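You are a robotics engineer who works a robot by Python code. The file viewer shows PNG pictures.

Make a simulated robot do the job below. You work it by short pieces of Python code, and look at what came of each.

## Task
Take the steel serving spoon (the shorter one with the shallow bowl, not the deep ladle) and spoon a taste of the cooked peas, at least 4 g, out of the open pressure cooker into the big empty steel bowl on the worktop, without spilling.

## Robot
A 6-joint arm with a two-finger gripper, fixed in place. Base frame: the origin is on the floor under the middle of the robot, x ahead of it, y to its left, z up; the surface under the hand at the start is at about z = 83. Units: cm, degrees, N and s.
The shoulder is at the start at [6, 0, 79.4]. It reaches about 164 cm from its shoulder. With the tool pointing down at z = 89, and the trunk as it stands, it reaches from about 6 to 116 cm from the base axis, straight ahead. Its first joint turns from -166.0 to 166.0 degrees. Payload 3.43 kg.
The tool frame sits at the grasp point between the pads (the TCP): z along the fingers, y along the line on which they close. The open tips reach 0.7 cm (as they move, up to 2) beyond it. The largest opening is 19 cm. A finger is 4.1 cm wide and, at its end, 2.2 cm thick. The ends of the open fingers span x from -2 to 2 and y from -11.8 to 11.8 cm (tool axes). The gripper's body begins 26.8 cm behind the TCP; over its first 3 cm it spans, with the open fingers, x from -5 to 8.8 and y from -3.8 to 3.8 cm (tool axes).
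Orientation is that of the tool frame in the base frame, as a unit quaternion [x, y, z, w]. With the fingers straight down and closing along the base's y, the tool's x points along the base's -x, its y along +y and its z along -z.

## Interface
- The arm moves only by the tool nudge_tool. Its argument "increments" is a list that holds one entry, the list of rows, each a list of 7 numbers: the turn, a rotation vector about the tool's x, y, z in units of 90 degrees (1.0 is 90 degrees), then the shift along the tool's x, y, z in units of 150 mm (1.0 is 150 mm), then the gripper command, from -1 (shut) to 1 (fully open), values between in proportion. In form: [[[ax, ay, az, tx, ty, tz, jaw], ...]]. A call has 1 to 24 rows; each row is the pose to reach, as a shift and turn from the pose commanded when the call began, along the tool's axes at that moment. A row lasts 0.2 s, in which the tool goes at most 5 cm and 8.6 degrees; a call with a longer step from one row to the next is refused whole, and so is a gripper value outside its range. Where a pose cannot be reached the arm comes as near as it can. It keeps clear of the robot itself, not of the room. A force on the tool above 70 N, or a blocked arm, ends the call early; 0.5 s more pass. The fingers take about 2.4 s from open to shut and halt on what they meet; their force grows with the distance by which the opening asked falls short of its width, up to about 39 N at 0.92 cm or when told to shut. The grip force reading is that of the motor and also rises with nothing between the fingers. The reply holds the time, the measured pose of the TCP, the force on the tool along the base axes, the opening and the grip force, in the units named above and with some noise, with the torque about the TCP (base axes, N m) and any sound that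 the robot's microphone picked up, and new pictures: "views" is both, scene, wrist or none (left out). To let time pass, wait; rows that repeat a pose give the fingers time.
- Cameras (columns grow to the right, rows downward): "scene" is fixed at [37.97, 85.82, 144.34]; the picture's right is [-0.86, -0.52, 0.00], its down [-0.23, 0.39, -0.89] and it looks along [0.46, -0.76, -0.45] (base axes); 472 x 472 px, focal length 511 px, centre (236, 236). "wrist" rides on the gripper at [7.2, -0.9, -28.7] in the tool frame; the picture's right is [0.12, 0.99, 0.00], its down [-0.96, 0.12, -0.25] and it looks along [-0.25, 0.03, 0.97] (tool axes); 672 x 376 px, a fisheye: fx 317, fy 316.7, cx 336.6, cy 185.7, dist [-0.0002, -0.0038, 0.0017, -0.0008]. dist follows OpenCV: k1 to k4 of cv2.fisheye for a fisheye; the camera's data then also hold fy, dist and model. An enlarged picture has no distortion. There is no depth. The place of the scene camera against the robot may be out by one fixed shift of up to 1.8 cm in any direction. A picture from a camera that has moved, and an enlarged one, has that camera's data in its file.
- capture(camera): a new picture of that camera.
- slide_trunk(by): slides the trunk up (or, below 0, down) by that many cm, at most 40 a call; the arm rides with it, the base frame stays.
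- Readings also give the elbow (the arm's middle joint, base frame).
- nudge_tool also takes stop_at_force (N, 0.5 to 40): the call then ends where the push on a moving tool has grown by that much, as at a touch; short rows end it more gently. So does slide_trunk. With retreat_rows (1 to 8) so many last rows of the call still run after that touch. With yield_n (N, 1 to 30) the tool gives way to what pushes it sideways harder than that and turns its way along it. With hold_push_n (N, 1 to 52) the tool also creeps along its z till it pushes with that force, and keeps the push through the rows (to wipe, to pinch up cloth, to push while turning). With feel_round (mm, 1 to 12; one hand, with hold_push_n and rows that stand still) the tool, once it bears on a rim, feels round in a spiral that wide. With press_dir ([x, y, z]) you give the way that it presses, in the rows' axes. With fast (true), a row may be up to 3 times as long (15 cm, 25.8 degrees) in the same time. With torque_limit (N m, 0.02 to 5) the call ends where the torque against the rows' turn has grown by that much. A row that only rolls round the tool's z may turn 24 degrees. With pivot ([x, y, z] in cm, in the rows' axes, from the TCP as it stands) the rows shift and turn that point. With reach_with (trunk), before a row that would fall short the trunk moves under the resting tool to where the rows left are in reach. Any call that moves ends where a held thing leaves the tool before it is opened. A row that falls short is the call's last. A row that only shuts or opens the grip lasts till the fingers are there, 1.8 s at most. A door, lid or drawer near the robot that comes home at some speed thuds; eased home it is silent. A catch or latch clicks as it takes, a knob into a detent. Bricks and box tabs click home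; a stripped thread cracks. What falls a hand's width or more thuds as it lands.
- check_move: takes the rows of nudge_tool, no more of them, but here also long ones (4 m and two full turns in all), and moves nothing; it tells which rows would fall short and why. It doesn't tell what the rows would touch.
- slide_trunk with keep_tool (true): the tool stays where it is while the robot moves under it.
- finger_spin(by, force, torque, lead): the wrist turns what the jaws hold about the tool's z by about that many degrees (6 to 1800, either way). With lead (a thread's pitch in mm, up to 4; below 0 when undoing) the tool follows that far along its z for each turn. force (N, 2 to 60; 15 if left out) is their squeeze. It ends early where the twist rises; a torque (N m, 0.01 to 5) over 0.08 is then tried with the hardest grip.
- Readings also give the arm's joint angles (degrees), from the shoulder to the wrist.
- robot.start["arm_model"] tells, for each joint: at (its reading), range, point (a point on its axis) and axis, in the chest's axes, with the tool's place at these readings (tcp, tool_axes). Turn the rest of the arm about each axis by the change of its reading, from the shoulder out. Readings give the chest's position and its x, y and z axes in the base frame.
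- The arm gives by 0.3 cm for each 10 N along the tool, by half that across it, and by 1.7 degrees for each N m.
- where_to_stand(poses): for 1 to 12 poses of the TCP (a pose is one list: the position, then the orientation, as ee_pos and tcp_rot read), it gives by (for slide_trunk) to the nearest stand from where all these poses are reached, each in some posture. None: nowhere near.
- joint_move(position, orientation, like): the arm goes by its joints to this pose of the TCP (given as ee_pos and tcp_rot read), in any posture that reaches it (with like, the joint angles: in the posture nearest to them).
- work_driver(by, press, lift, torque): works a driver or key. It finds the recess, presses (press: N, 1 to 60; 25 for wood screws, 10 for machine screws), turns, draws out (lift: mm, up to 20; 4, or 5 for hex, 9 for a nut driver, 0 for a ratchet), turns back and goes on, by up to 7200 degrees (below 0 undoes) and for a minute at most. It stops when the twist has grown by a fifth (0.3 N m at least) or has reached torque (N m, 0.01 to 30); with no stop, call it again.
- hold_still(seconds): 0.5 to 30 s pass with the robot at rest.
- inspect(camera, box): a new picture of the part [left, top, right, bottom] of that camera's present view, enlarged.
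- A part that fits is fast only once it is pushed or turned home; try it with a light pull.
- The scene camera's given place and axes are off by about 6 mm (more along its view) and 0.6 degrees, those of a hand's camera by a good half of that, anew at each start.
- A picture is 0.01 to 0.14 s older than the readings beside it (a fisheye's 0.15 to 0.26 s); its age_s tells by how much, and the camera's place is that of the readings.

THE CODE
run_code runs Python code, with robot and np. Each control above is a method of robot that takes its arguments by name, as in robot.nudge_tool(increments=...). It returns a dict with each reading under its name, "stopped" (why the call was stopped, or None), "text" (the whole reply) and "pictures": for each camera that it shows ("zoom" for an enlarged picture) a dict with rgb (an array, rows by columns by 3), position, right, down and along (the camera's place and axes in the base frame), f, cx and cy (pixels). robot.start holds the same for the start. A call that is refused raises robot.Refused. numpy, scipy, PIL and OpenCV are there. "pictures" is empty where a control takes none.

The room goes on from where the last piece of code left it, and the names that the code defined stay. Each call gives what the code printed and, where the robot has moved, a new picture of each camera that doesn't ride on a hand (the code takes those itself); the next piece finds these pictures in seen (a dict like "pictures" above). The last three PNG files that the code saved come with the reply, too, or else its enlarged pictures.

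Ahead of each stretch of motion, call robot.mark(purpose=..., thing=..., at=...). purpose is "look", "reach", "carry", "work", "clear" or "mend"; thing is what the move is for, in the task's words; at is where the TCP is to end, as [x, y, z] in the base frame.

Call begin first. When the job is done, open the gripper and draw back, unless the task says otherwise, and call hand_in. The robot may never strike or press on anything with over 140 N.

Request:
begin()

```text
The code runs in /workdir/runs/start0.
time: 0.0
ee_pos: [71.88, -4.01, 123.32]
tcp_rot: [0.0, 1.0, 0.0, 0.0]
wrist_force: [0.1, 0.1, -0.1]
torque: [0.0, 0.01, -0.04]
opening: 19.02
finger_force: 0.0
joint angles: [3.5, 10.3, 0.0, 66.0, 0.0, 103.7, -3.5]
elbow: [23.1, -0.96, 148.19]
trunk travel left (down, up): [-16.9, 7.1]
chest position: [-0.01, 0.0, 79.35]
chest axes: [[1.0, -0.0002, -0.0001], [0.0002, 1.0, 0.0], [0.0001, 0.0, 1.0]]
at 0 s; pictures: scene
```

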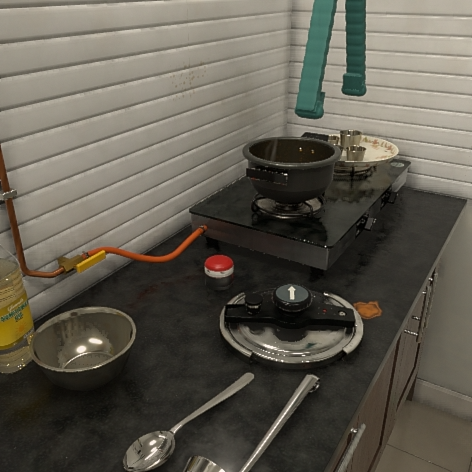

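```python
print(robot.start.keys())
print(robot.start['arm_model'])
from PIL import Image
def save(p,name,scale=1):
    im=Image.fromarray(p['rgb'])
    if scale!=1: im=im.resize((int(im.width*scale),int(im.height*scale)),Image.LANCZOS)
    im.save(name)
r=robot.capture(camera='wrist'); w0=r['pictures']['wrist']; save(w0,'w0.png',2)
print({k:v for k,v in w0.items() if k!='rgb'})
r=robot.capture(camera='scene'); s0=r['pictures']['scene']; save(s0,'s0.png',2)
print({k:v for k,v in s0.items() if k!='rgb'})
```

```text
dict_keys(['stopped', 'text', 'time', 'ee_pos', 'tcp_rot', 'wrist_force', 'torque', 'opening', 'finger_force', 'joint angles', 'elbow', 'trunk travel left (down, up)', 'chest position', 'chest axes', 'pictures', 'arm_model'])
{'at': [3.48, 10.31, 0.0, 66.01, 0.0, 103.68, -3.47], 'range': [[-164.0, 164.0], [-84.0, 118.0], [0.0, 0.0], [2.0, 147.0], [-164.0, 164.0], [-115.0, 115.0], [-172.0, 172.0]], 'point': [[6.0, 0.0, -21.43], [6.0, 0.0, 0.01], [9.79, -0.23, 20.9], [23.3, -1.06, 68.78], [38.08, -1.96, 77.28], [71.87, -4.02, 85.52], [71.87, -4.02, 78.52]], 'axis': [[0.0001, 0.0, -1.0], [0.0608, 0.9982, 0.0], [0.0, 0.0, 0.0], [0.0608, 0.9982, 0.0], [0.9698, -0.059, 0.2366], [0.0608, 0.9982, 0.0], [0.0, 0.0, -1.0]], 'slides': [False, False, False, False, False, False, False], 'tcp': [71.87, -4.02, 44.02], 'tool_axes': [[-1.0, 0.0002, 0.0], [0.0002, 1.0, 0.0], [0.0, 0.0, -1.0]]}
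{'position': array([ 64.5 ,  -5.  , 151.99]), 'right': array([-1.185e-01,  9.929e-01, -5.000e-04]), 'down': array([0.9623, 0.1149, 0.2468]), 'along': array([ 0.2451,  0.0288, -0.9691]), 'f': 317.0, 'cx': 336.6, 'cy': 185.7, 'fy': 316.7, 'dist': array([-0.0002, -0.0038,  0.0017, -0.0008]), 'model': 'fisheye', 'age_s': 0.192}
{'position': array([ 37.97,  85.82, 144.34]), 'right': array([-0.8559, -0.5172,  0.    ]), 'down': array([-0.2329,  0.3855, -0.8928]), 'along': array([ 0.4618, -0.7641, -0.4504]), 'f': 511.3, 'cx': 236.0, 'cy': 236.0, 'age_s': 0.015}
at 0 s; pictures: w0.png, s0.png
```

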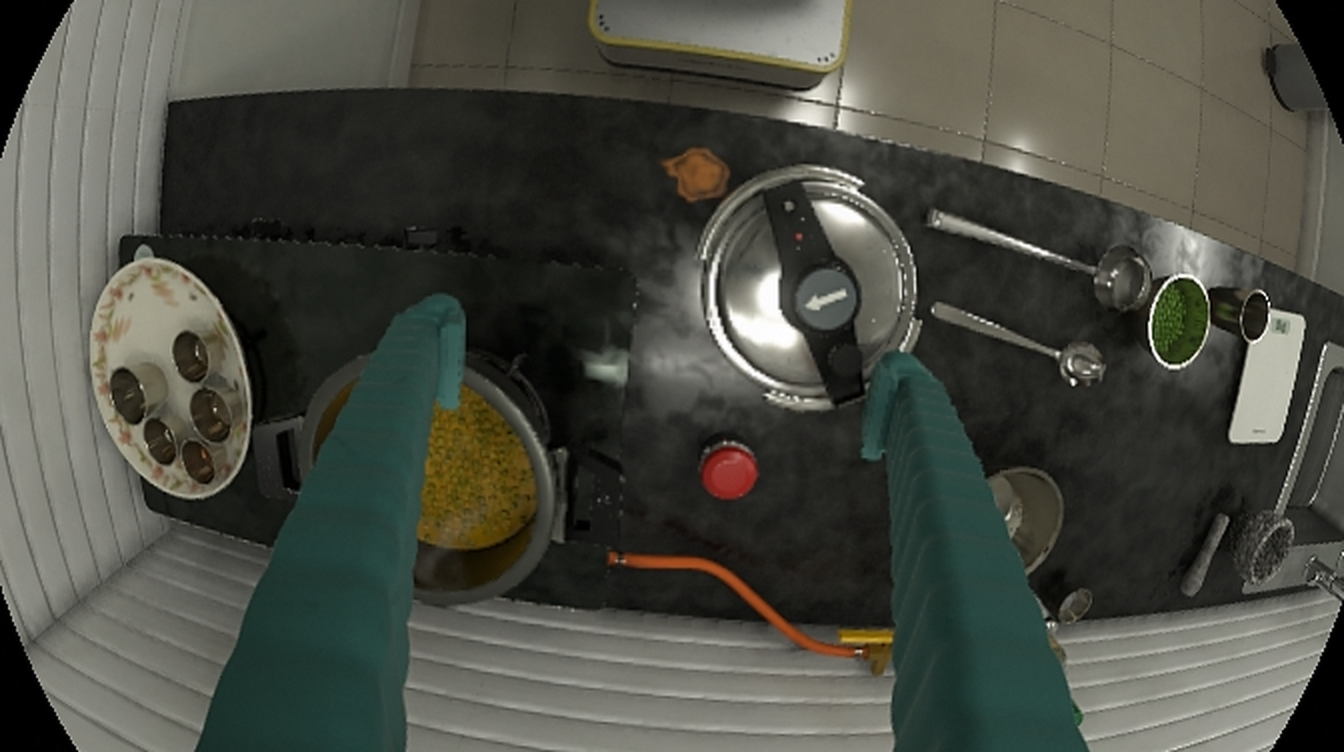

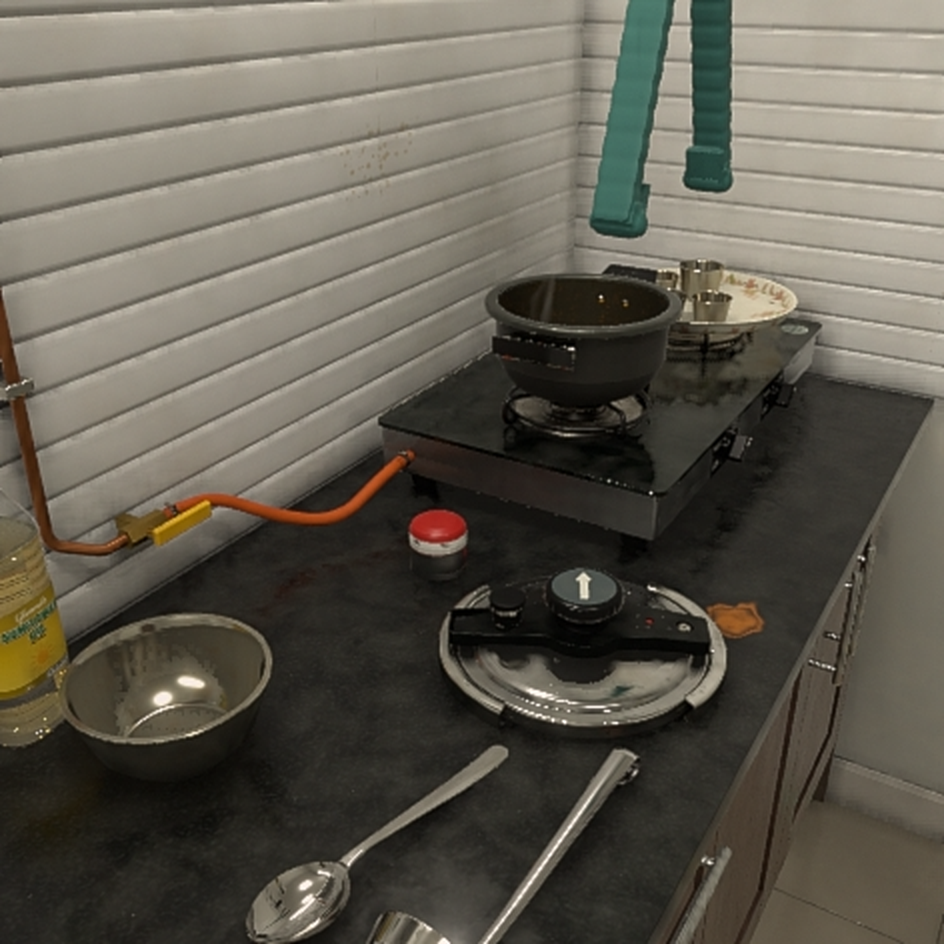

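```python
def zoom(cam,box,name):
    r=robot.inspect(camera=cam,box=box); p=r['pictures']['zoom']; save(p,name); print(name,p['rgb'].shape,{k:v for k,v in p.items() if k!='rgb'}); return p
zs1=zoom('scene',[110,340,270,472],'a.png')
zs2=zoom('scene',[225,110,365,250],'b.png')
zw1=zoom('wrist',[450,90,590,230],'c.png')
```

```text
a.png (472, 472, 3) {'position': array([ 37.97,  85.82, 144.34]), 'right': array([-0.8559, -0.5172,  0.    ]), 'down': array([-0.2329,  0.3855, -0.8928]), 'along': array([ 0.4618, -0.7641, -0.4504]), 'f': 1508.4, 'cx': 371.7, 'cy': -224.2, 'age_s': 0.015}
b.png (472, 472, 3) {'position': array([ 37.97,  85.82, 144.34]), 'right': array([-0.8559, -0.5172,  0.    ]), 'down': array([-0.2329,  0.3855, -0.8928]), 'along': array([ 0.4618, -0.7641, -0.4504]), 'f': 1723.8, 'cx': 37.1, 'cy': 424.8, 'age_s': 0.015}
c.png (672, 672, 3) {'position': array([ 64.5 ,  -5.  , 151.99]), 'right': array([-1.185e-01,  9.929e-01, -5.000e-04]), 'down': array([0.9623, 0.1149, 0.2468]), 'along': array([ 0.2451,  0.0288, -0.9691]), 'f': 956.2, 'cx': -358.5, 'cy': 443.7, 'age_s': 0.192}
at 0 s; pictures: a.png, b.png, c.png
```

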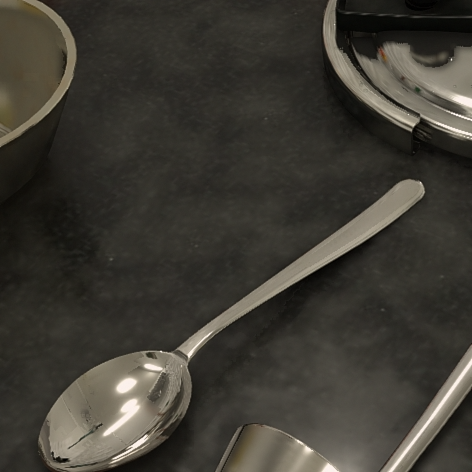

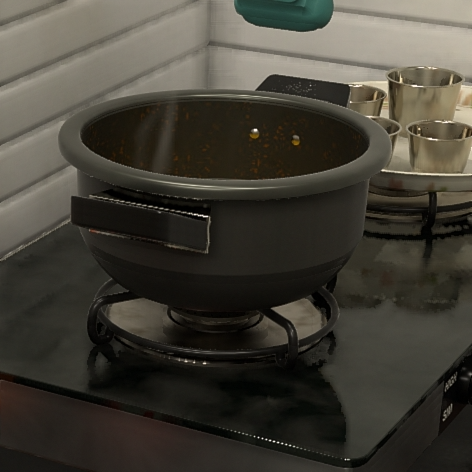

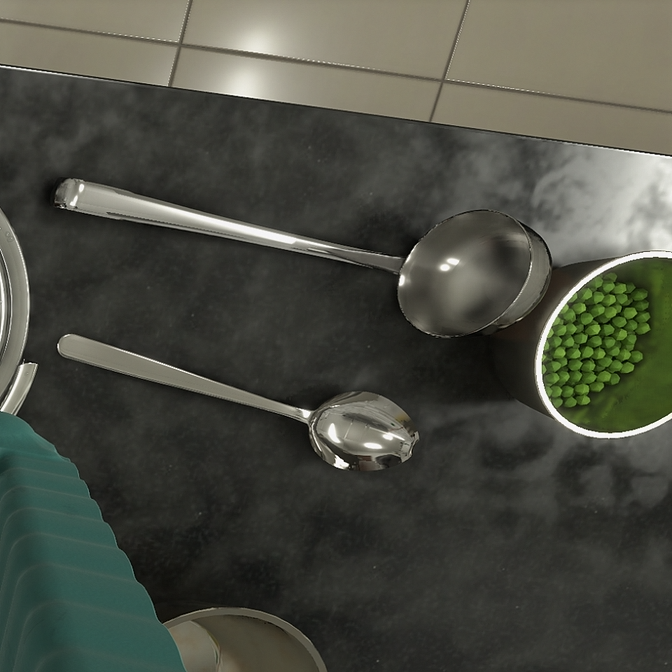

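```python
import cv2
from scipy.spatial.transform import Rotation as Rot
def ray(p,u,v):
    if p.get('model')=='fisheye':
        K=np.array([[p['f'],0,p['cx']],[0,p['fy'],p['cy']],[0,0,1]])
        x,y=cv2.fisheye.undistortPoints(np.array([[[u,v]]],float),K,np.array(p['dist'],float))[0,0]
    else:
        x=(u-p['cx'])/p['f']; y=(v-p['cy'])/p.get('fy',p['f'])
    d=np.array(p['along'])+x*np.array(p['right'])+y*np.array(p['down'])
    return np.array(p['position'],float), d/np.linalg.norm(d)
def atz(p,u,v,z):
    o,d=ray(p,u,v); return o+d*(z-o[2])/d[2]
def tri(*obs):
    A=np.zeros((3,3)); b=np.zeros(3); rs=[]
    for p,u,v in obs:
        o,d=ray(p,u,v); M=np.eye(3)-np.outer(d,d); A+=M; b+=M@o; rs.append((o,M))
    X=np.linalg.solve(A,b); return X.round(2), [round(float(np.linalg.norm(M@(X-o))),2) for o,M in rs]
def proj(p,X):
    X=np.atleast_2d(X)-np.array(p['position'])
    c=np.stack([X@p['right'],X@p['down'],X@p['along']],1)
    if p.get('model')=='fisheye':
        K=np.array([[p['f'],0,p['cx']],[0,p['fy'],p['cy']],[0,0,1]])
        return cv2.fisheye.distortPoints((c[:,:2]/c[:,2:])[None],K,np.array(p['dist'],float))[0]
    return np.stack([p['cx']+p['f']*c[:,0]/c[:,2],p['cy']+p['f']*c[:,1]/c[:,2]],1)
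print('handle end',tri((zs1,418,183),(zw1,58,345)))
print('neck',tri((zs1,181,356),(zw1,310,417)))
print('tip',tri((zs1,48,462),(zw1,419,440)))
zw2=zoom('wrist',[120,160,320,320],'a.png')
zw3=zoom('wrist',[200,200,280,290],'b.png')
zs3=zoom('scene',[15,285,150,400],'c.png')
```

```text
handle end (array([70.97, 26.06, 83.2 ]), [0.04, 0.04])
neck (array([73.89, 44.55, 84.83]), [0.08, 0.08])
tip (array([74.83, 52.78, 85.16]), [0.37, 0.37])
a.png (672, 672, 3) {'position': array([ 64.5 ,  -5.  , 151.99]), 'right': array([-1.185e-01,  9.929e-01, -5.000e-04]), 'down': array([0.9623, 0.1149, 0.2468]), 'along': array([ 0.2451,  0.0288, -0.9691]), 'f': 808.2, 'cx': 714.5, 'cy': 153.3, 'age_s': 0.192}
b.png (672, 672, 3) {'position': array([ 64.5 ,  -5.  , 151.99]), 'right': array([-1.185e-01,  9.929e-01, -5.000e-04]), 'down': array([0.9623, 0.1149, 0.2468]), 'along': array([ 0.2451,  0.0288, -0.9691]), 'f': 2097.8, 'cx': 1027.5, 'cy': -95.8, 'age_s': 0.192}
c.png (472, 472, 3) {'position': array([ 37.97,  85.82, 144.34]), 'right': array([-0.8559, -0.5172,  0.    ]), 'down': array([-0.2329,  0.3855, -0.8928]), 'along': array([ 0.4618, -0.7641, -0.4504]), 'f': 1787.7, 'cx': 772.7, 'cy': -136.4, 'age_s': 0.015}
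at 0 s; pictures: a.png, b.png, c.png
```

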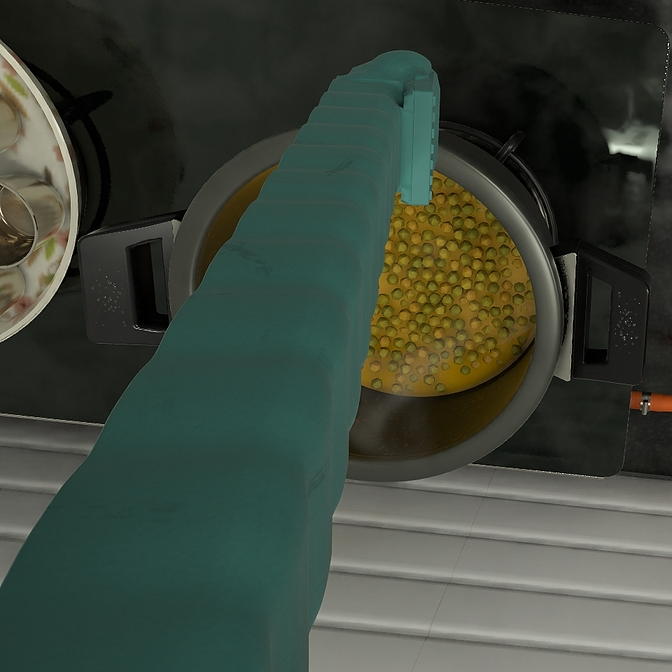

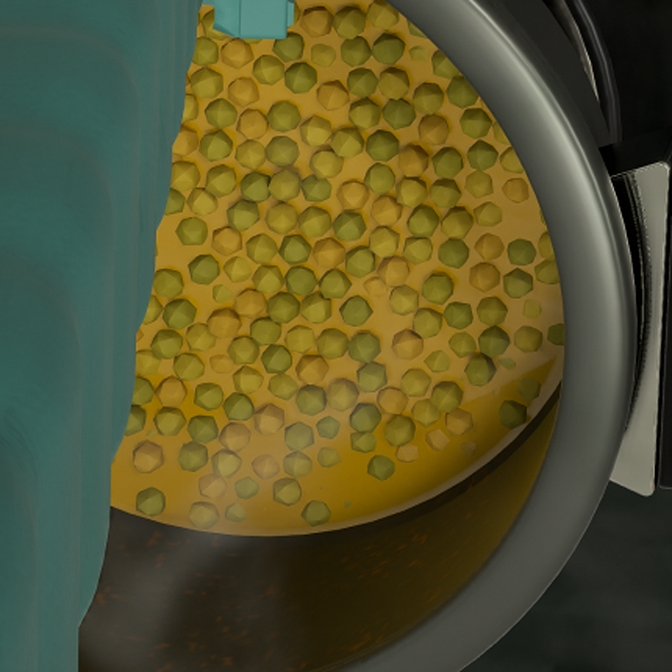

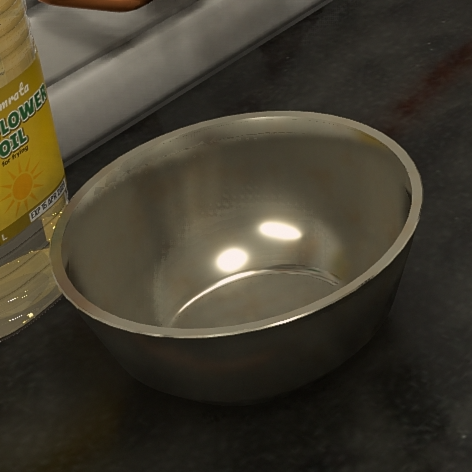

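```python
from scipy.optimize import least_squares
def fitcirc(obs,x0):
    def res(x):
        out=[]
        for p,pts in obs:
            t=np.linspace(0,2*np.pi,1500)
            C=np.stack([x[0]+x[3]*np.cos(t),x[1]+x[3]*np.sin(t),x[2]+0*t],1)
            uv=proj(p,C)
            for q in pts:
                dd=np.linalg.norm(uv-np.array(q),axis=1); i=dd.argmin()
                j=(i+1)%1499; tt=uv[j]-uv[i-1]; n=np.array([tt[1],-tt[0]]); n/=np.linalg.norm(n)+1e-9
                out.append((np.array(q)-uv[i])@n)
        return np.array(out)
    s=least_squares(res,x0,diff_step=1e-4); return s.x.round(2), np.abs(s.fun).max().round(1)
print('rim outer',fitcirc([(zs2,[(58,138),(392,145),(220,89),(230,199),(100,102),(100,180),(350,182),(340,105)]),(zw2,[(562,310),(385,481),(168,280),(500,165),(510,432),(230,166),(450,467)])],[88,-24,108,11]))
print('rim inner',fitcirc([(zs2,[(81,136),(370,140),(220,98),(230,179)]),(zw2,[(536,310),(385,457),(191,288),(240,190),(480,198),(490,411)])],[88,-24,108,10]))
print('bowl scene only',[ (z,fitcirc([(zs3,[(49,250),(423,195),(280,111),(180,338),(100,166),(370,276),(100,320),(380,131)])],[100,40,z,10])) for z in (88,90,92)])
zw4=zoom('wrist',[480,220,560,300],'a.png')
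zs4=zoom('scene',[180,365,260,445],'b.png')
zw5=zoom('wrist',[460,130,560,210],'c.png')
```

```text
rim outer (array([ 88.03, -23.18, 106.99,  11.87]), np.float64(8.4))
rim inner (array([ 88.05, -23.4 , 107.19,  10.14]), np.float64(5.8))
bowl scene only [(88, (array([ 83.62,  49.49, 101.87,   6.85]), np.float64(1.9))), (90, (array([158.38, -10.02,  32.31,  18.06]), np.float64(1.9))), (92, (array([137.96,   6.23,  51.31,  15.  ]), np.float64(1.9)))]
a.png (672, 672, 3) {'position': array([ 64.5 ,  -5.  , 151.99]), 'right': array([-1.185e-01,  9.929e-01, -5.000e-04]), 'down': array([0.9623, 0.1149, 0.2468]), 'along': array([ 0.2451,  0.0288, -0.9691]), 'f': 1619.1, 'cx': -790.8, 'cy': -133.2, 'age_s': 0.192}
b.png (472, 472, 3) {'position': array([ 37.97,  85.82, 144.34]), 'right': array([-0.8559, -0.5172,  0.    ]), 'down': array([-0.2329,  0.3855, -0.8928]), 'along': array([ 0.4618, -0.7641, -0.4504]), 'f': 3016.7, 'cx': 330.4, 'cy': -761.1, 'age_s': 0.015}
c.png (672, 672, 3) {'position': array([ 64.5 ,  -5.  , 151.99]), 'right': array([-1.185e-01,  9.929e-01, -5.000e-04]), 'down': array([0.9623, 0.1149, 0.2468]), 'along': array([ 0.2451,  0.0288, -0.9691]), 'f': 1484.8, 'cx': -609.8, 'cy': 426.7, 'age_s': 0.192}
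at 0 s; pictures: a.png, b.png, c.png
```

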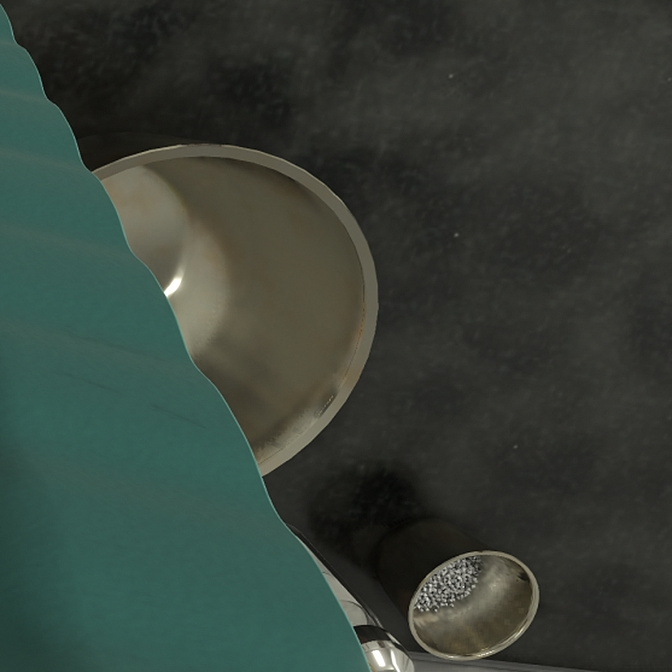

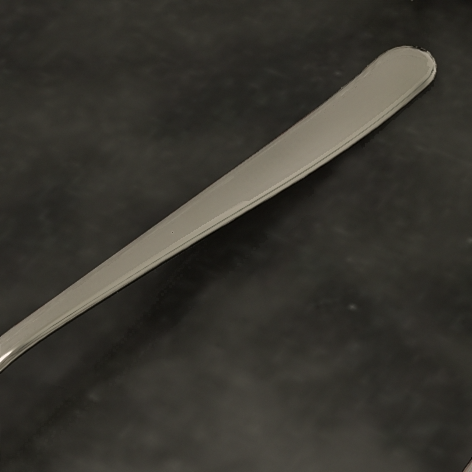

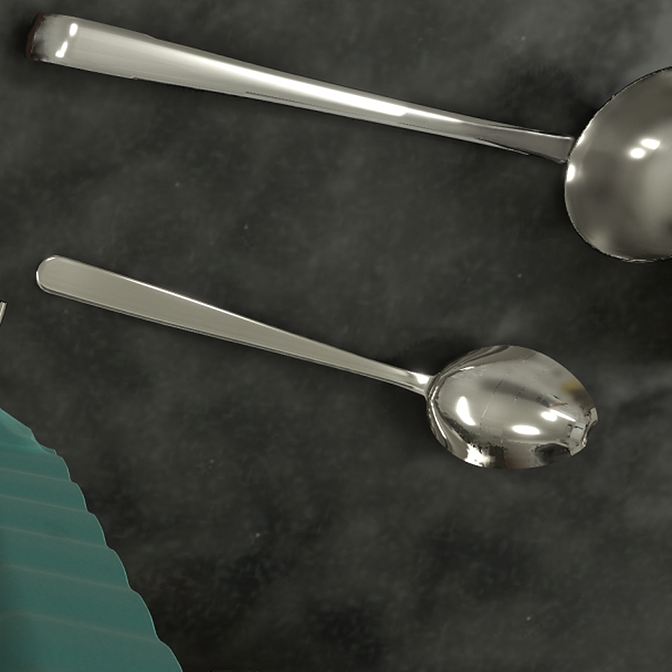

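```python
print('bowl',fitcirc([(zs3,[(49,250),(423,195),(280,111),(180,338),(100,166),(370,276),(100,320),(380,131)]),(zw4,[(93,172),(200,144),(300,168),(378,300),(350,390),(265,474)])],[97,40,90,9]))
# food level: edge circle in zw3
pts=[(112,507),(180,527),(270,536),(360,523),(440,490),(500,445),(555,385)]
for z in (98,99,100,101,102):
    P=np.array([atz(zw3,u,v,z) for u,v in pts]); print(z,np.linalg.norm(P[:,:2]-[88.05,-23.3],axis=1).round(2))
print('counter corner',tri((s0,933/2,399/2),(w0,168/2,102/2)))
print('stain',tri((s0,737/2,619/2),(w0,700/2,174/2)))
print('stove corner',tri((s0,657/2,494/2),(w0,635/2,269/2)))
print('red cap',tri((s0,438/2,521/2),(w0,730/2,473/2)))
print('lid knob',tri((s0,584/2,585/2),(w0,827/2,298/2)))
za=zoom('scene',[340,285,400,335],'a.png')
zb=zoom('wrist',[320,60,380,120],'b.png')
zc=zoom('scene',[112,402,192,472],'c.png')
```

```text
bowl (array([95.69, 39.66, 90.38,  8.69]), np.float64(5.8))
98 [11.64 11.52 11.33 11.02 10.66 10.29 10.03]
99 [10.9  10.82 10.7  10.5  10.26 10.02  9.9 ]
100 [10.16 10.13 10.09 10.    9.89  9.78  9.8 ]
101 [9.43 9.44 9.49 9.52 9.55 9.57 9.73]
102 [8.7  8.77 8.92 9.08 9.25 9.4  9.69]
counter corner (array([ 52.43, -75.9 ,  83.4 ]), [0.16, 0.16])
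stain (array([59.79, -2.73, 83.5 ]), [0.12, 0.12])
stove corner (array([70.65, -7.8 , 92.63]), [0.57, 0.57])
red cap (array([91.21,  4.4 , 89.15]), [0.29, 0.29])
lid knob (array([70.77, 10.92, 91.5 ]), [0.14, 0.14])
a.png (472, 472, 3) {'position': array([ 37.97,  85.82, 144.34]), 'right': array([-0.8559, -0.5172,  0.    ]), 'down': array([-0.2329,  0.3855, -0.8928]), 'along': array([ 0.4618, -0.7641, -0.4504]), 'f': 4022.3, 'cx': -818.1, 'cy': -346.1, 'age_s': 0.015}
b.png (672, 672, 3) {'position': array([ 64.5 ,  -5.  , 151.99]), 'right': array([-1.185e-01,  9.929e-01, -5.000e-04]), 'down': array([0.9623, 0.1149, 0.2468]), 'along': array([ 0.2451,  0.0288, -0.9691]), 'f': 2506.8, 'cx': 222.7, 'cy': 1128.8, 'age_s': 0.192}
c.png (472, 472, 3) {'position': array([ 37.97,  85.82, 144.34]), 'right': array([-0.8559, -0.5172,  0.    ]), 'down': array([-0.2329,  0.3855, -0.8928]), 'along': array([ 0.4618, -0.7641, -0.4504]), 'f': 3016.7, 'cx': 731.6, 'cy': -920.4, 'age_s': 0.015}
at 0 s; pictures: a.png, b.png, c.png
```

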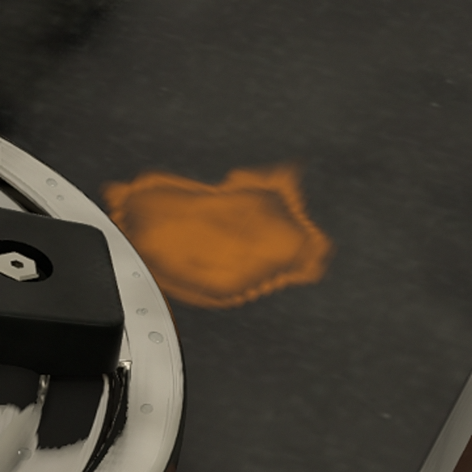

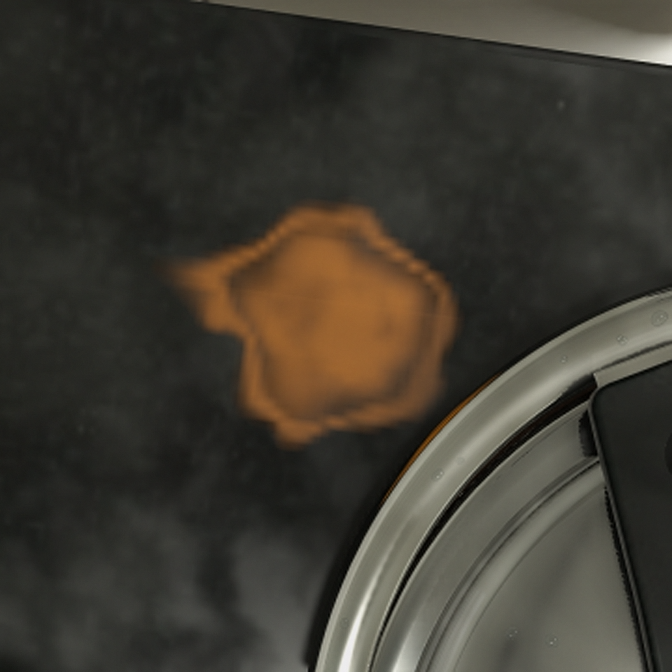

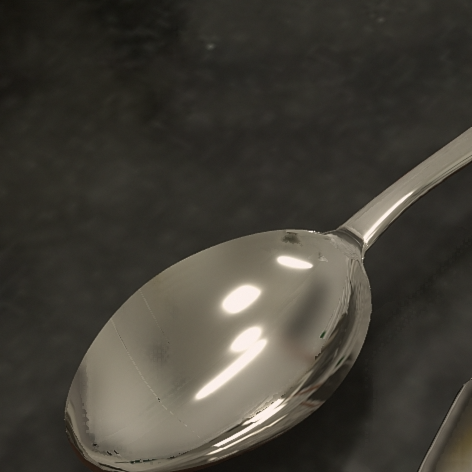

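```python
def mask(p,th=75):
    g=cv2.GaussianBlur(p['rgb'].astype(np.float32).mean(2),(0,0),0.8); return g>th
m=mask(zw5,80)
cl=[]
for u in range(60,420,30):
    v0=int(275+(u-50)*0.29); col=np.where(m[v0-35:v0+35,u])[0]+v0-35
    cl.append((u,col.min(),col.max()))
    z=83.4+ (u-40)/380*2.3
    a=atz(zw5,u,col.min()-.5,z); b=atz(zw5,u,col.max()+.5,z); print(u,((a+b)/2).round(2),np.linalg.norm(a-b).round(2))
P0=np.array([70.97,26.06]); dS=np.array([73.89,44.55])-P0; dS/=np.linalg.norm(dS); nS=np.array([dS[1],-dS[0],0]); print(dS)
def onplane(p,u,v,off=0):
    o,d=ray(p,u,v); t=(np.r_[P0,0]@nS+off-o@nS)/(d@nS); X=o+t*d; return np.array([(X[:2]-P0)@dS,X[2]]).round(2)
m=mask(zs1,80)
for u in range(190,420,15):
    v0=int(350-(u-185)*0.69); col=np.where(m[v0-28:v0+(28 if u>195 else 12),u])[0]+v0-28
    print(u,col.min(),col.max(),onplane(zs1,u,(col.min()+col.max())/2))
print('end',onplane(zs4,425,50),'neck',onplane(zc,348,238),'tip',onplane(zc,85,458))
print([atz(zw5,u,v,84.9).round(2) for u,v in [(428,385),(598,425),(515,346),(505,468)]])
```

```text
60 [70.95 27.02 83.52] 1.88
90 [71.16 28.4  83.7 ] 1.83
120 [71.41 29.79 83.88] 1.79
150 [71.61 31.17 84.07] 1.74
180 [71.84 32.55 84.25] 1.65
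210 [72.04 33.92 84.43] 1.51
240 [72.27 35.29 84.61] 1.32
270 [72.52 36.67 84.79] 1.18
300 [72.74 38.04 84.97] 1.09
330 [72.94 39.39 85.16] 0.95
360 [73.17 40.75 85.34] 0.85
390 [73.41 42.11 85.52] 0.81
[0.15599001 0.98775863]
190 336 357 [18.19 85.09]
205 325 343 [17.16 85.1 ]
220 314 330 [16.1  85.07]
235 304 319 [15.03 84.94]
250 293 310 [13.94 84.77]
265 282 300 [12.82 84.64]
280 271 291 [11.68 84.46]
295 261 282 [10.52 84.25]
310 250 273 [ 9.33 84.07]
325 239 264 [ 8.11 83.88]
340 228 255 [ 6.87 83.69]
355 217 246 [ 5.59 83.5 ]
370 206 236 [ 4.29 83.34]
385 194 226 [ 2.96 83.21]
400 182 215 [ 1.6  83.12]
415 181 202 [ 0.2  82.67]
end [-0.17 83.19] neck [18.88 85.09] tip [27.13 85.03]
[array([73.79, 44.44, 84.9 ]), array([74.71, 52.86, 84.9 ]), array([71.53, 47.88, 84.9 ]), array([77.25, 49.19, 84.9 ])]
at 0 s; pictures: none, as the robot has not moved
```

```python
zf=zoom('scene',[290,55,375,130],'a.png')
zg=zoom('wrist',[415,165,485,245],'b.png')
zh=zoom('scene',[295,110,415,200],'c.png')
print(proj(zf,[[71.88,-4.01-9.5,123.32],[71.88,-4.01+9.5,123.32],[71.88,-4.01-9.5,122.6]]))
print(proj(zg,[[71.88,-4.01+9.5,123.32],[73.88,-4.01+9.5,123.32],[69.88,-4.01+9.5,123.32]]))
```

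```text
a.png (472, 472, 3) {'position': array([ 37.97,  85.82, 144.34]), 'right': array([-0.8559, -0.5172,  0.    ]), 'down': array([-0.2329,  0.3855, -0.8928]), 'along': array([ 0.4618, -0.7641, -0.4504]), 'f': 2839.3, 'cx': -299.9, 'cy': 1032.8, 'age_s': 0.015}
b.png (672, 672, 3) {'position': array([ 64.5 ,  -5.  , 151.99]), 'right': array([-1.185e-01,  9.929e-01, -5.000e-04]), 'down': array([0.9623, 0.1149, 0.2468]), 'along': array([ 0.2451,  0.0288, -0.9691]), 'f': 2437.8, 'cx': -597.0, 'cy': 171.9, 'age_s': 0.192}
c.png (472, 472, 3) {'position': array([ 37.97,  85.82, 144.34]), 'right': array([-0.8559, -0.5172,  0.    ]), 'down': array([-0.2329,  0.3855, -0.8928]), 'along': array([ 0.4618, -0.7641, -0.4504]), 'f': 2011.1, 'cx': -232.1, 'cy': 554.6, 'age_s': 0.015}
[[328.24183379 262.08789774]
 [111.12773083 373.14607245]
 [326.2319661  282.56241876]]
[[182.19174112 272.30825352]
 [150.60672911 425.09851236]
 [214.82984298 114.42374713]]
at 0 s; pictures: a.png, b.png, c.png
```

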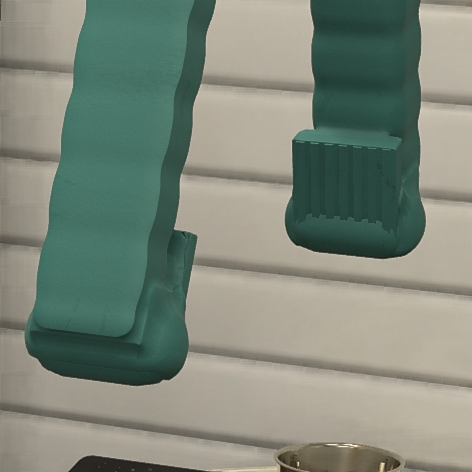

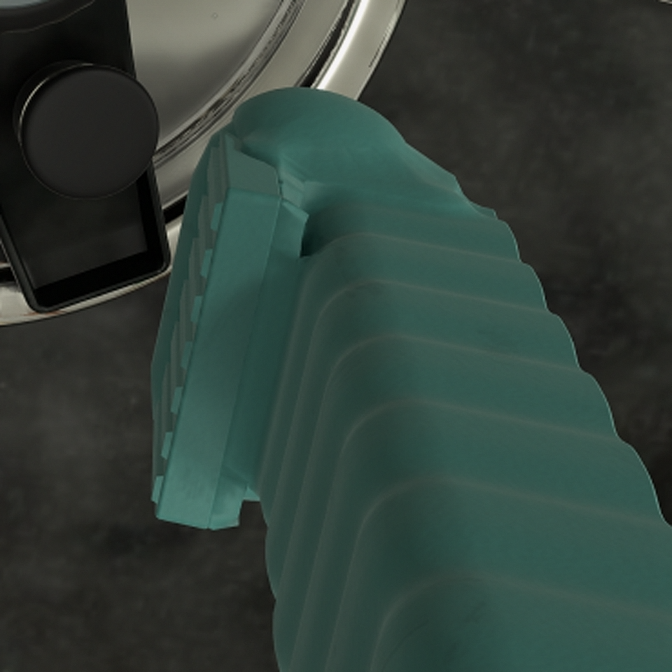

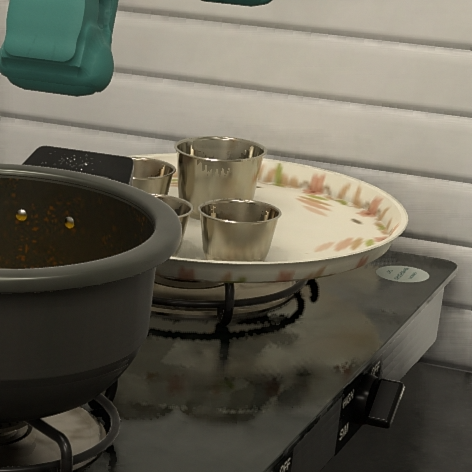

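```python
from scipy.spatial.transform import Slerp
cmd={'p':np.array(robot.start['ee_pos'],float),'R':Rot.from_quat(robot.start['tcp_rot']),'jaw':1.0}
def toolR(head,pitch):
    # tool x points along heading, pitched down by pitch; tool z down
    h=np.radians(head); x=np.array([np.cos(h),np.sin(h),0]); z=np.array([0,0,-1.]); y=np.cross(z,x)
    p=np.radians(pitch); x2=x*np.cos(p)+z*np.sin(p); z2=z*np.cos(p)-x*np.sin(p)
    return Rot.from_matrix(np.stack([x2,y,z2],1))
def jaw(w): return float(np.clip(2*w/19-1,-1,1))
def rows_of(poses):
    Ri=cmd['R'].inv()
    return [[float(v) for v in np.r_[(Ri*R).as_rotvec()/(np.pi/2),Ri.apply(p-cmd['p'])/15,j]] for p,R,j in poses]
def show(r):
    print({k:r.get(k) for k in ('stopped','time','ee_pos','tcp_rot','wrist_force','torque','opening','finger_force','joint angles','trunk travel left (down, up)')})
    for l in r['text'].splitlines():
        if 'sound' in l or 'heard' in l or 'mean' in l: print(l)
def run(poses,**kw):
    r=robot.nudge_tool(increments=[rows_of(poses)],**kw)
    if r['stopped']:
        cmd.update(p=np.array(r['ee_pos'],float),R=Rot.from_quat(r['tcp_rot']),jaw=poses[-1][2])
    else: cmd.update(p=np.array(poses[-1][0],float),R=poses[-1][1],jaw=poses[-1][2])
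    show(r); return r
def ease(t): return 0.5-0.5*np.cos(np.pi*t)
def line(p,R,j,n,e=ease):
    sl=Slerp([0,1],Rot.concatenate([cmd['R'],R])); out=[]
    for i in range(1,n+1):
        t=float(np.clip(e(i/n),0,1)); out.append((cmd['p']+(np.array(p)-cmd['p'])*t,sl(t),cmd['jaw']+(j-cmd['jaw'])*t))
    return out
HEAD=np.degrees(np.arctan2(dS[1],dS[0])); print(HEAD)
g=P0+8*dS; Rg=toolR(HEAD,-6)
pre=np.r_[g,85.4]-Rg.apply([0,0,6.0])
pl=line(pre,Rg,jaw(5.5),20)
print(robot.check_move(increments=[rows_of(pl)])['text'])
for nm,p,R in [('scoop in',[85.8,-37,114],toolR(81,45)),('level',[85.3,-40,111],toolR(81,-6)),('mid',[90,0,111],toolR(90,-6)),('bowl',[98,24,94],toolR(100,-6)),('tip',[97,33,104],toolR(100,62)),('tip81',[94.7,33,104],toolR(81,62)),('tip110',[98,33,104],toolR(110,62))]:
    print(nm,robot.where_to_stand(poses=[list(map(float,np.r_[p,R.as_quat()]))])['text'])
print('bottle base',atz(s0,10,360,83.3),'cap?',[atz(w0,1075/2,712/2,z).round(1) for z in (105,110,115)])
print('tumbler tall',tri((zh,221,148),(w0,128/2,395/2)),'plate edge',tri((zh,408,215),(w0,150/2,257/2)))
```

```text
81.02578214508087
every row is in reach
scoop in by: 0.0
level by: 0.0
mid by: 0.0
bowl by: 0.0
tip by: None
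tip81 by: None
tip110 by: 0.0
bottle base [109.69217793  45.36581987  83.3       ] cap? [array([113.6,  50.8, 105. ]), array([108.4,  44.8, 110. ]), array([103.2,  38.9, 115. ])]
tumbler tall (array([ 87.02, -63.28, 102.36]), [0.1, 0.1]) plate edge (array([ 71.62, -60.02, 100.35]), [0.09, 0.09])
at 0 s; pictures: scene
```

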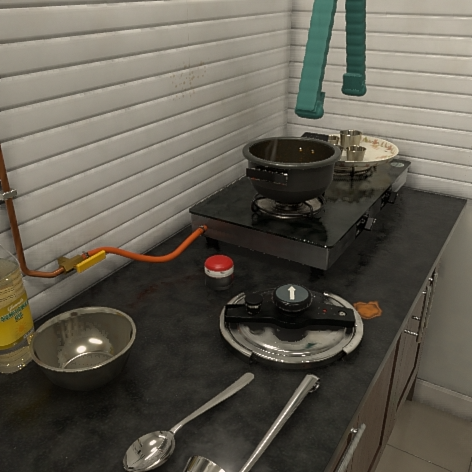

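```python
robot.mark(purpose='reach',thing='steel serving spoon',at=[float(g[0]),float(g[1]),85.4])
r=run(pl,views='both')
w1=robot.capture(camera='wrist')['pictures']['wrist']; save(w1,'a.png',2)
z1=zoom('wrist',[250,0,450,260],'b.png')
z2=zoom('scene',[160,310,290,440],'c.png')
```

```text
{'stopped': None, 'time': 4.5, 'ee_pos': [72.08, 33.32, 91.35], 'tcp_rot': [0.758, 0.65, 0.038, -0.034], 'wrist_force': [0.4, -0.1, 0.6], 'torque': [0.01, 0.02, 0.04], 'opening': 5.54, 'finger_force': 0.0, 'joint angles': [-23.9, 14.4, 0.0, 96.7, 5.5, 66.0, 120.6], 'trunk travel left (down, up)': [-16.9, 7.1]}
b.png (672, 672, 3) {'position': array([ 71.74,  37.57, 120.76]), 'right': array([ 0.9994, -0.0344,  0.0078]), 'down': array([-0.0352, -0.9885,  0.1465]), 'along': array([ 0.0026, -0.1467, -0.9892]), 'f': 706.5, 'cx': 297.5, 'cy': 495.1, 'age_s': 0.173}
c.png (472, 472, 3) {'position': array([ 37.97,  85.82, 144.34]), 'right': array([-0.8559, -0.5172,  0.    ]), 'down': array([-0.2329,  0.3855, -0.8928]), 'along': array([ 0.4618, -0.7641, -0.4504]), 'f': 1856.4, 'cx': 275.9, 'cy': -268.7, 'age_s': 0.03}
at 4 s; pictures: scene, a.png, b.png, c.png
```

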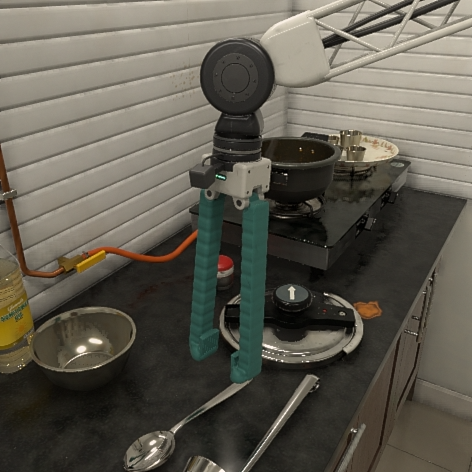

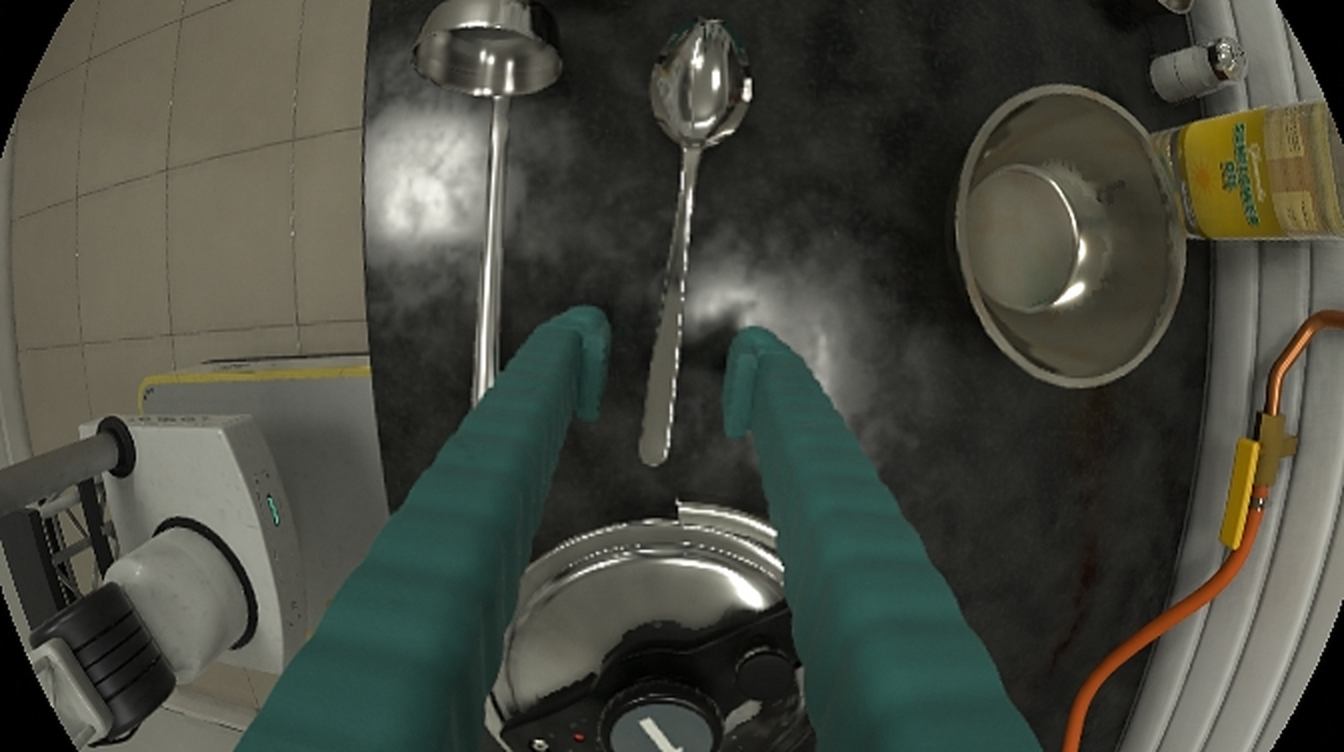

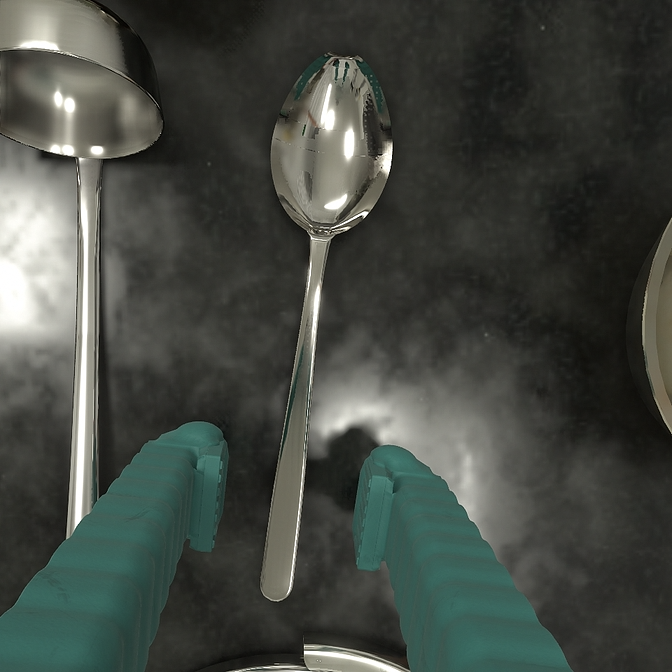

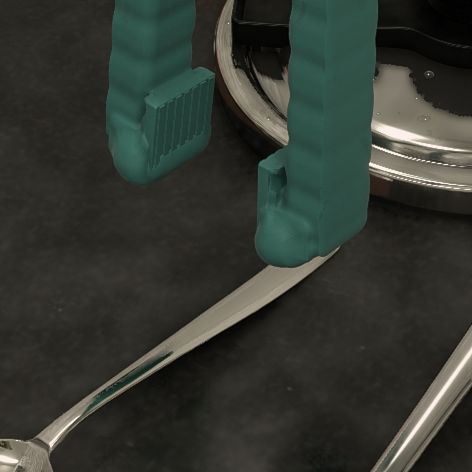

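```python
print('end w-w',tri((z1,275,601),(zw5,37,271)),'w-s',tri((z1,275,601),(zs4,425,50)))
print('neck w-w',tri((z1,321,237),(zw5,427,385)),'w-s',tri((z1,321,237),(zc,350,236)))
print('tip w-w',tri((z1,344,54),(zw5,598,427)),'w-s',tri((z1,344,54),(zc,85,458)))
print('lid lug',tri((z1,304,638),(zw1,21,361)))
print('handle pts',[atz(z1,u,v,z).round(2) for u,v,z in [(277,585,83.5),(288,500,83.8),(300,400,84.5),(317,262,85.2)]])
Rm=Rot.from_quat(r['tcp_rot']); pm=np.array(r['ee_pos'])
print('pads proj',proj(z1,[pm+cmd['R'].apply(v) for v in [(0,-2.77,0),(0,2.77,0),(0,-2.77,1.5),(0,2.77,1.5),(2.05,-3.9,1),(2.05,3.9,1)]]).round(1))
print('pads scene',proj(z2,[pm+cmd['R'].apply(v) for v in [(1.7,2.77,-1.8),(-1.7,2.77,-1.8),(1.7,2.77,1.9),(-1.7,2.77,1.9)]]).round(1))
z3=zoom('wrist',[460,25,620,205],'a.png')
z4=zoom('wrist',[280,140,400,240],'b.png')
z5=zoom('scene',[185,320,265,400],'c.png')
```

```text
end w-w (array([70.65, 26.11, 83.17]), [0.25, 0.25]) w-s (array([70.51, 26.45, 83.86]), [0.12, 0.12])
neck w-w (array([73.68, 45.03, 84.09]), [0.23, 0.23]) w-s (array([73.52, 44.87, 85.51]), [0.15, 0.15])
tip w-w (array([74.83, 53.32, 84.41]), [0.05, 0.05]) w-s (array([74.83, 53.  , 85.37]), [0.15, 0.15])
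lid lug (array([72.22, 23.83, 82.9 ]), [0.29, 0.29])
handle pts [array([70.55, 27.15, 83.5 ]), array([71.33, 31.84, 83.8 ]), array([72.13, 37.08, 84.5 ]), array([73.17, 43.69, 85.2 ])]
pads proj [[238.1 484.4]
 [368.8 500.1]
 [241.  476.4]
 [365.6 491.5]
 [218.6 429.2]
 [399.8 451.4]]
pads scene [[156.  130.6]
 [209.   99.4]
 [152.4 202.3]
 [204.6 169.4]]
a.png (672, 672, 3) {'position': array([ 71.74,  37.57, 120.76]), 'right': array([ 0.9994, -0.0344,  0.0078]), 'down': array([-0.0352, -0.9885,  0.1465]), 'along': array([ 0.0026, -0.1467, -0.9892]), 'f': 644.4, 'cx': -264.8, 'cy': 574.1, 'age_s': 0.173}
b.png (672, 672, 3) {'position': array([ 71.74,  37.57, 120.76]), 'right': array([ 0.9994, -0.0344,  0.0078]), 'down': array([-0.0352, -0.9885,  0.1465]), 'along': array([ 0.0026, -0.1467, -0.9892]), 'f': 1736.8, 'cx': 316.5, 'cy': 311.4, 'age_s': 0.173}
c.png (472, 472, 3) {'position': array([ 37.97,  85.82, 144.34]), 'right': array([-0.8559, -0.5172,  0.    ]), 'down': array([-0.2329,  0.3855, -0.8928]), 'along': array([ 0.4618, -0.7641, -0.4504]), 'f': 3016.7, 'cx': 300.9, 'cy': -495.6, 'age_s': 0.03}
at 4 s; pictures: a.png, b.png, c.png
```

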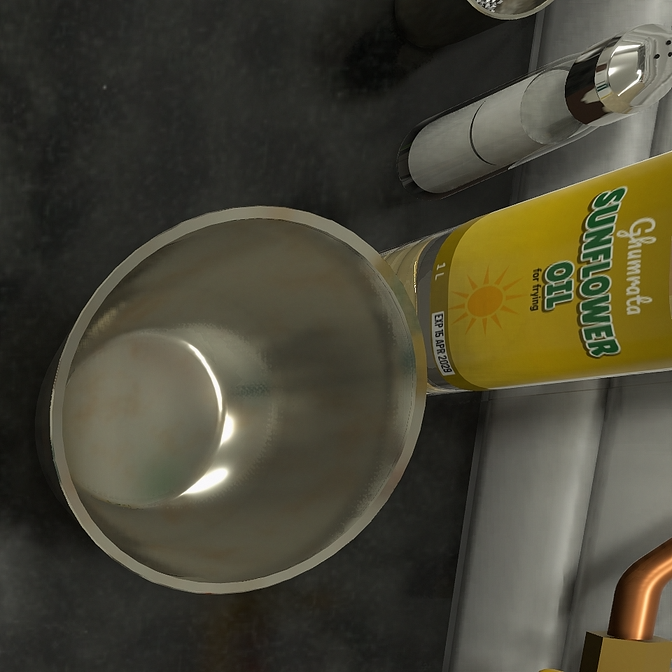

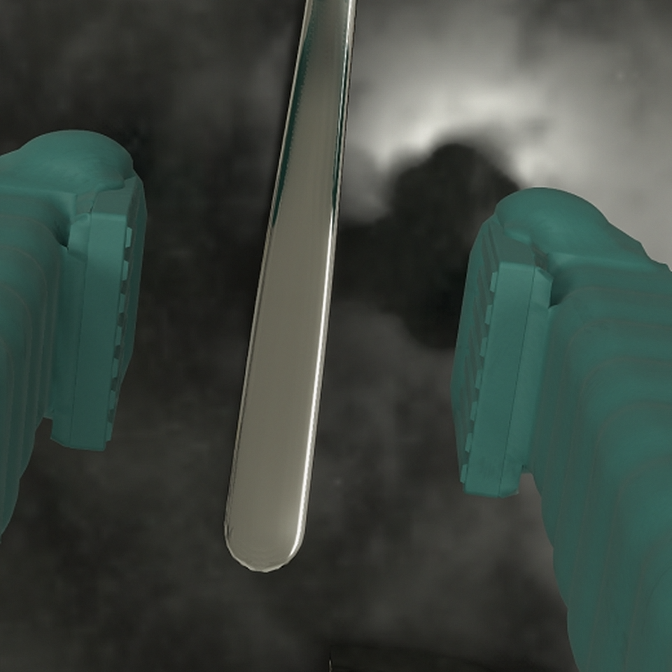

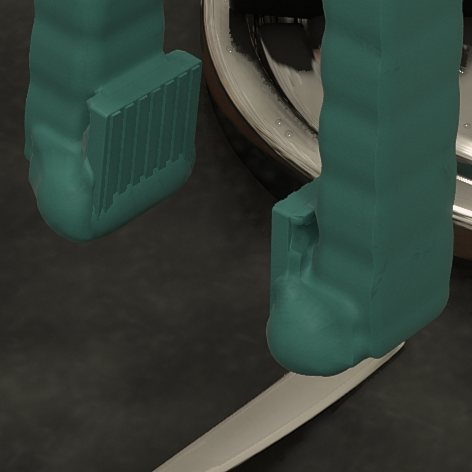

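```python
print('bowl',fitcirc([(z3,[(51,420),(262,206),(426,385),(215,594),(110,280),(380,254),(365,525),(100,555)]),(zw4,[(93,172),(200,144),(300,168),(378,300),(350,390),(265,474)])],[96,40,90,9]))
gz=np.array([72.17,33.96,85.4]); ax=Rg.apply([0,0,1.])
ds=[-5.3,-4.2,-3.0,-2.0,-1.3,-0.85,-0.55,-0.35,-0.2,-0.05,0.1,0.25,0.4,0.55]
js=np.interp(range(len(ds)),[0,4],[5.2,3.8])
r=run([(gz+ax*d,Rg,jaw(j)) for d,j in zip(ds,js)],stop_at_force=2.5)
z4=zoom('wrist',[280,140,400,240],'b.png')
z5=zoom('scene',[185,350,265,430],'c.png')
```

```text
bowl (array([95.72, 39.96, 89.89,  8.78]), np.float64(7.1))
{'stopped': "stopped in row 14: the force on the tool changed by as much as was asked; the commanded pose now lies on the row's line, as far along as the tool got", 'time': 8.8, 'ee_pos': [72.23, 34.05, 85.08], 'tcp_rot': [0.758, 0.651, 0.04, -0.033], 'wrist_force': [-0.5, -0.3, 1.8], 'torque': [-0.03, -0.01, 0.03], 'opening': 3.81, 'finger_force': 0.0, 'joint angles': [-24.3, 16.2, 0.0, 101.5, 5.9, 59.1, 120.2], 'trunk travel left (down, up)': [-16.9, 7.1]}
b.png (672, 672, 3) {'position': array([ 71.83,  38.09, 114.38]), 'right': array([ 0.9993, -0.0338,  0.0114]), 'down': array([-0.0352, -0.9887,  0.1457]), 'along': array([ 0.0063, -0.146 , -0.9893]), 'f': 1736.8, 'cx': 316.5, 'cy': 311.4, 'age_s': 0.202}
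c.png (472, 472, 3) {'position': array([ 37.97,  85.82, 144.34]), 'right': array([-0.8559, -0.5172,  0.    ]), 'down': array([-0.2329,  0.3855, -0.8928]), 'along': array([ 0.4618, -0.7641, -0.4504]), 'f': 3016.7, 'cx': 300.9, 'cy': -672.6, 'age_s': 0.026}
at 9 s; pictures: scene, b.png, c.png
```

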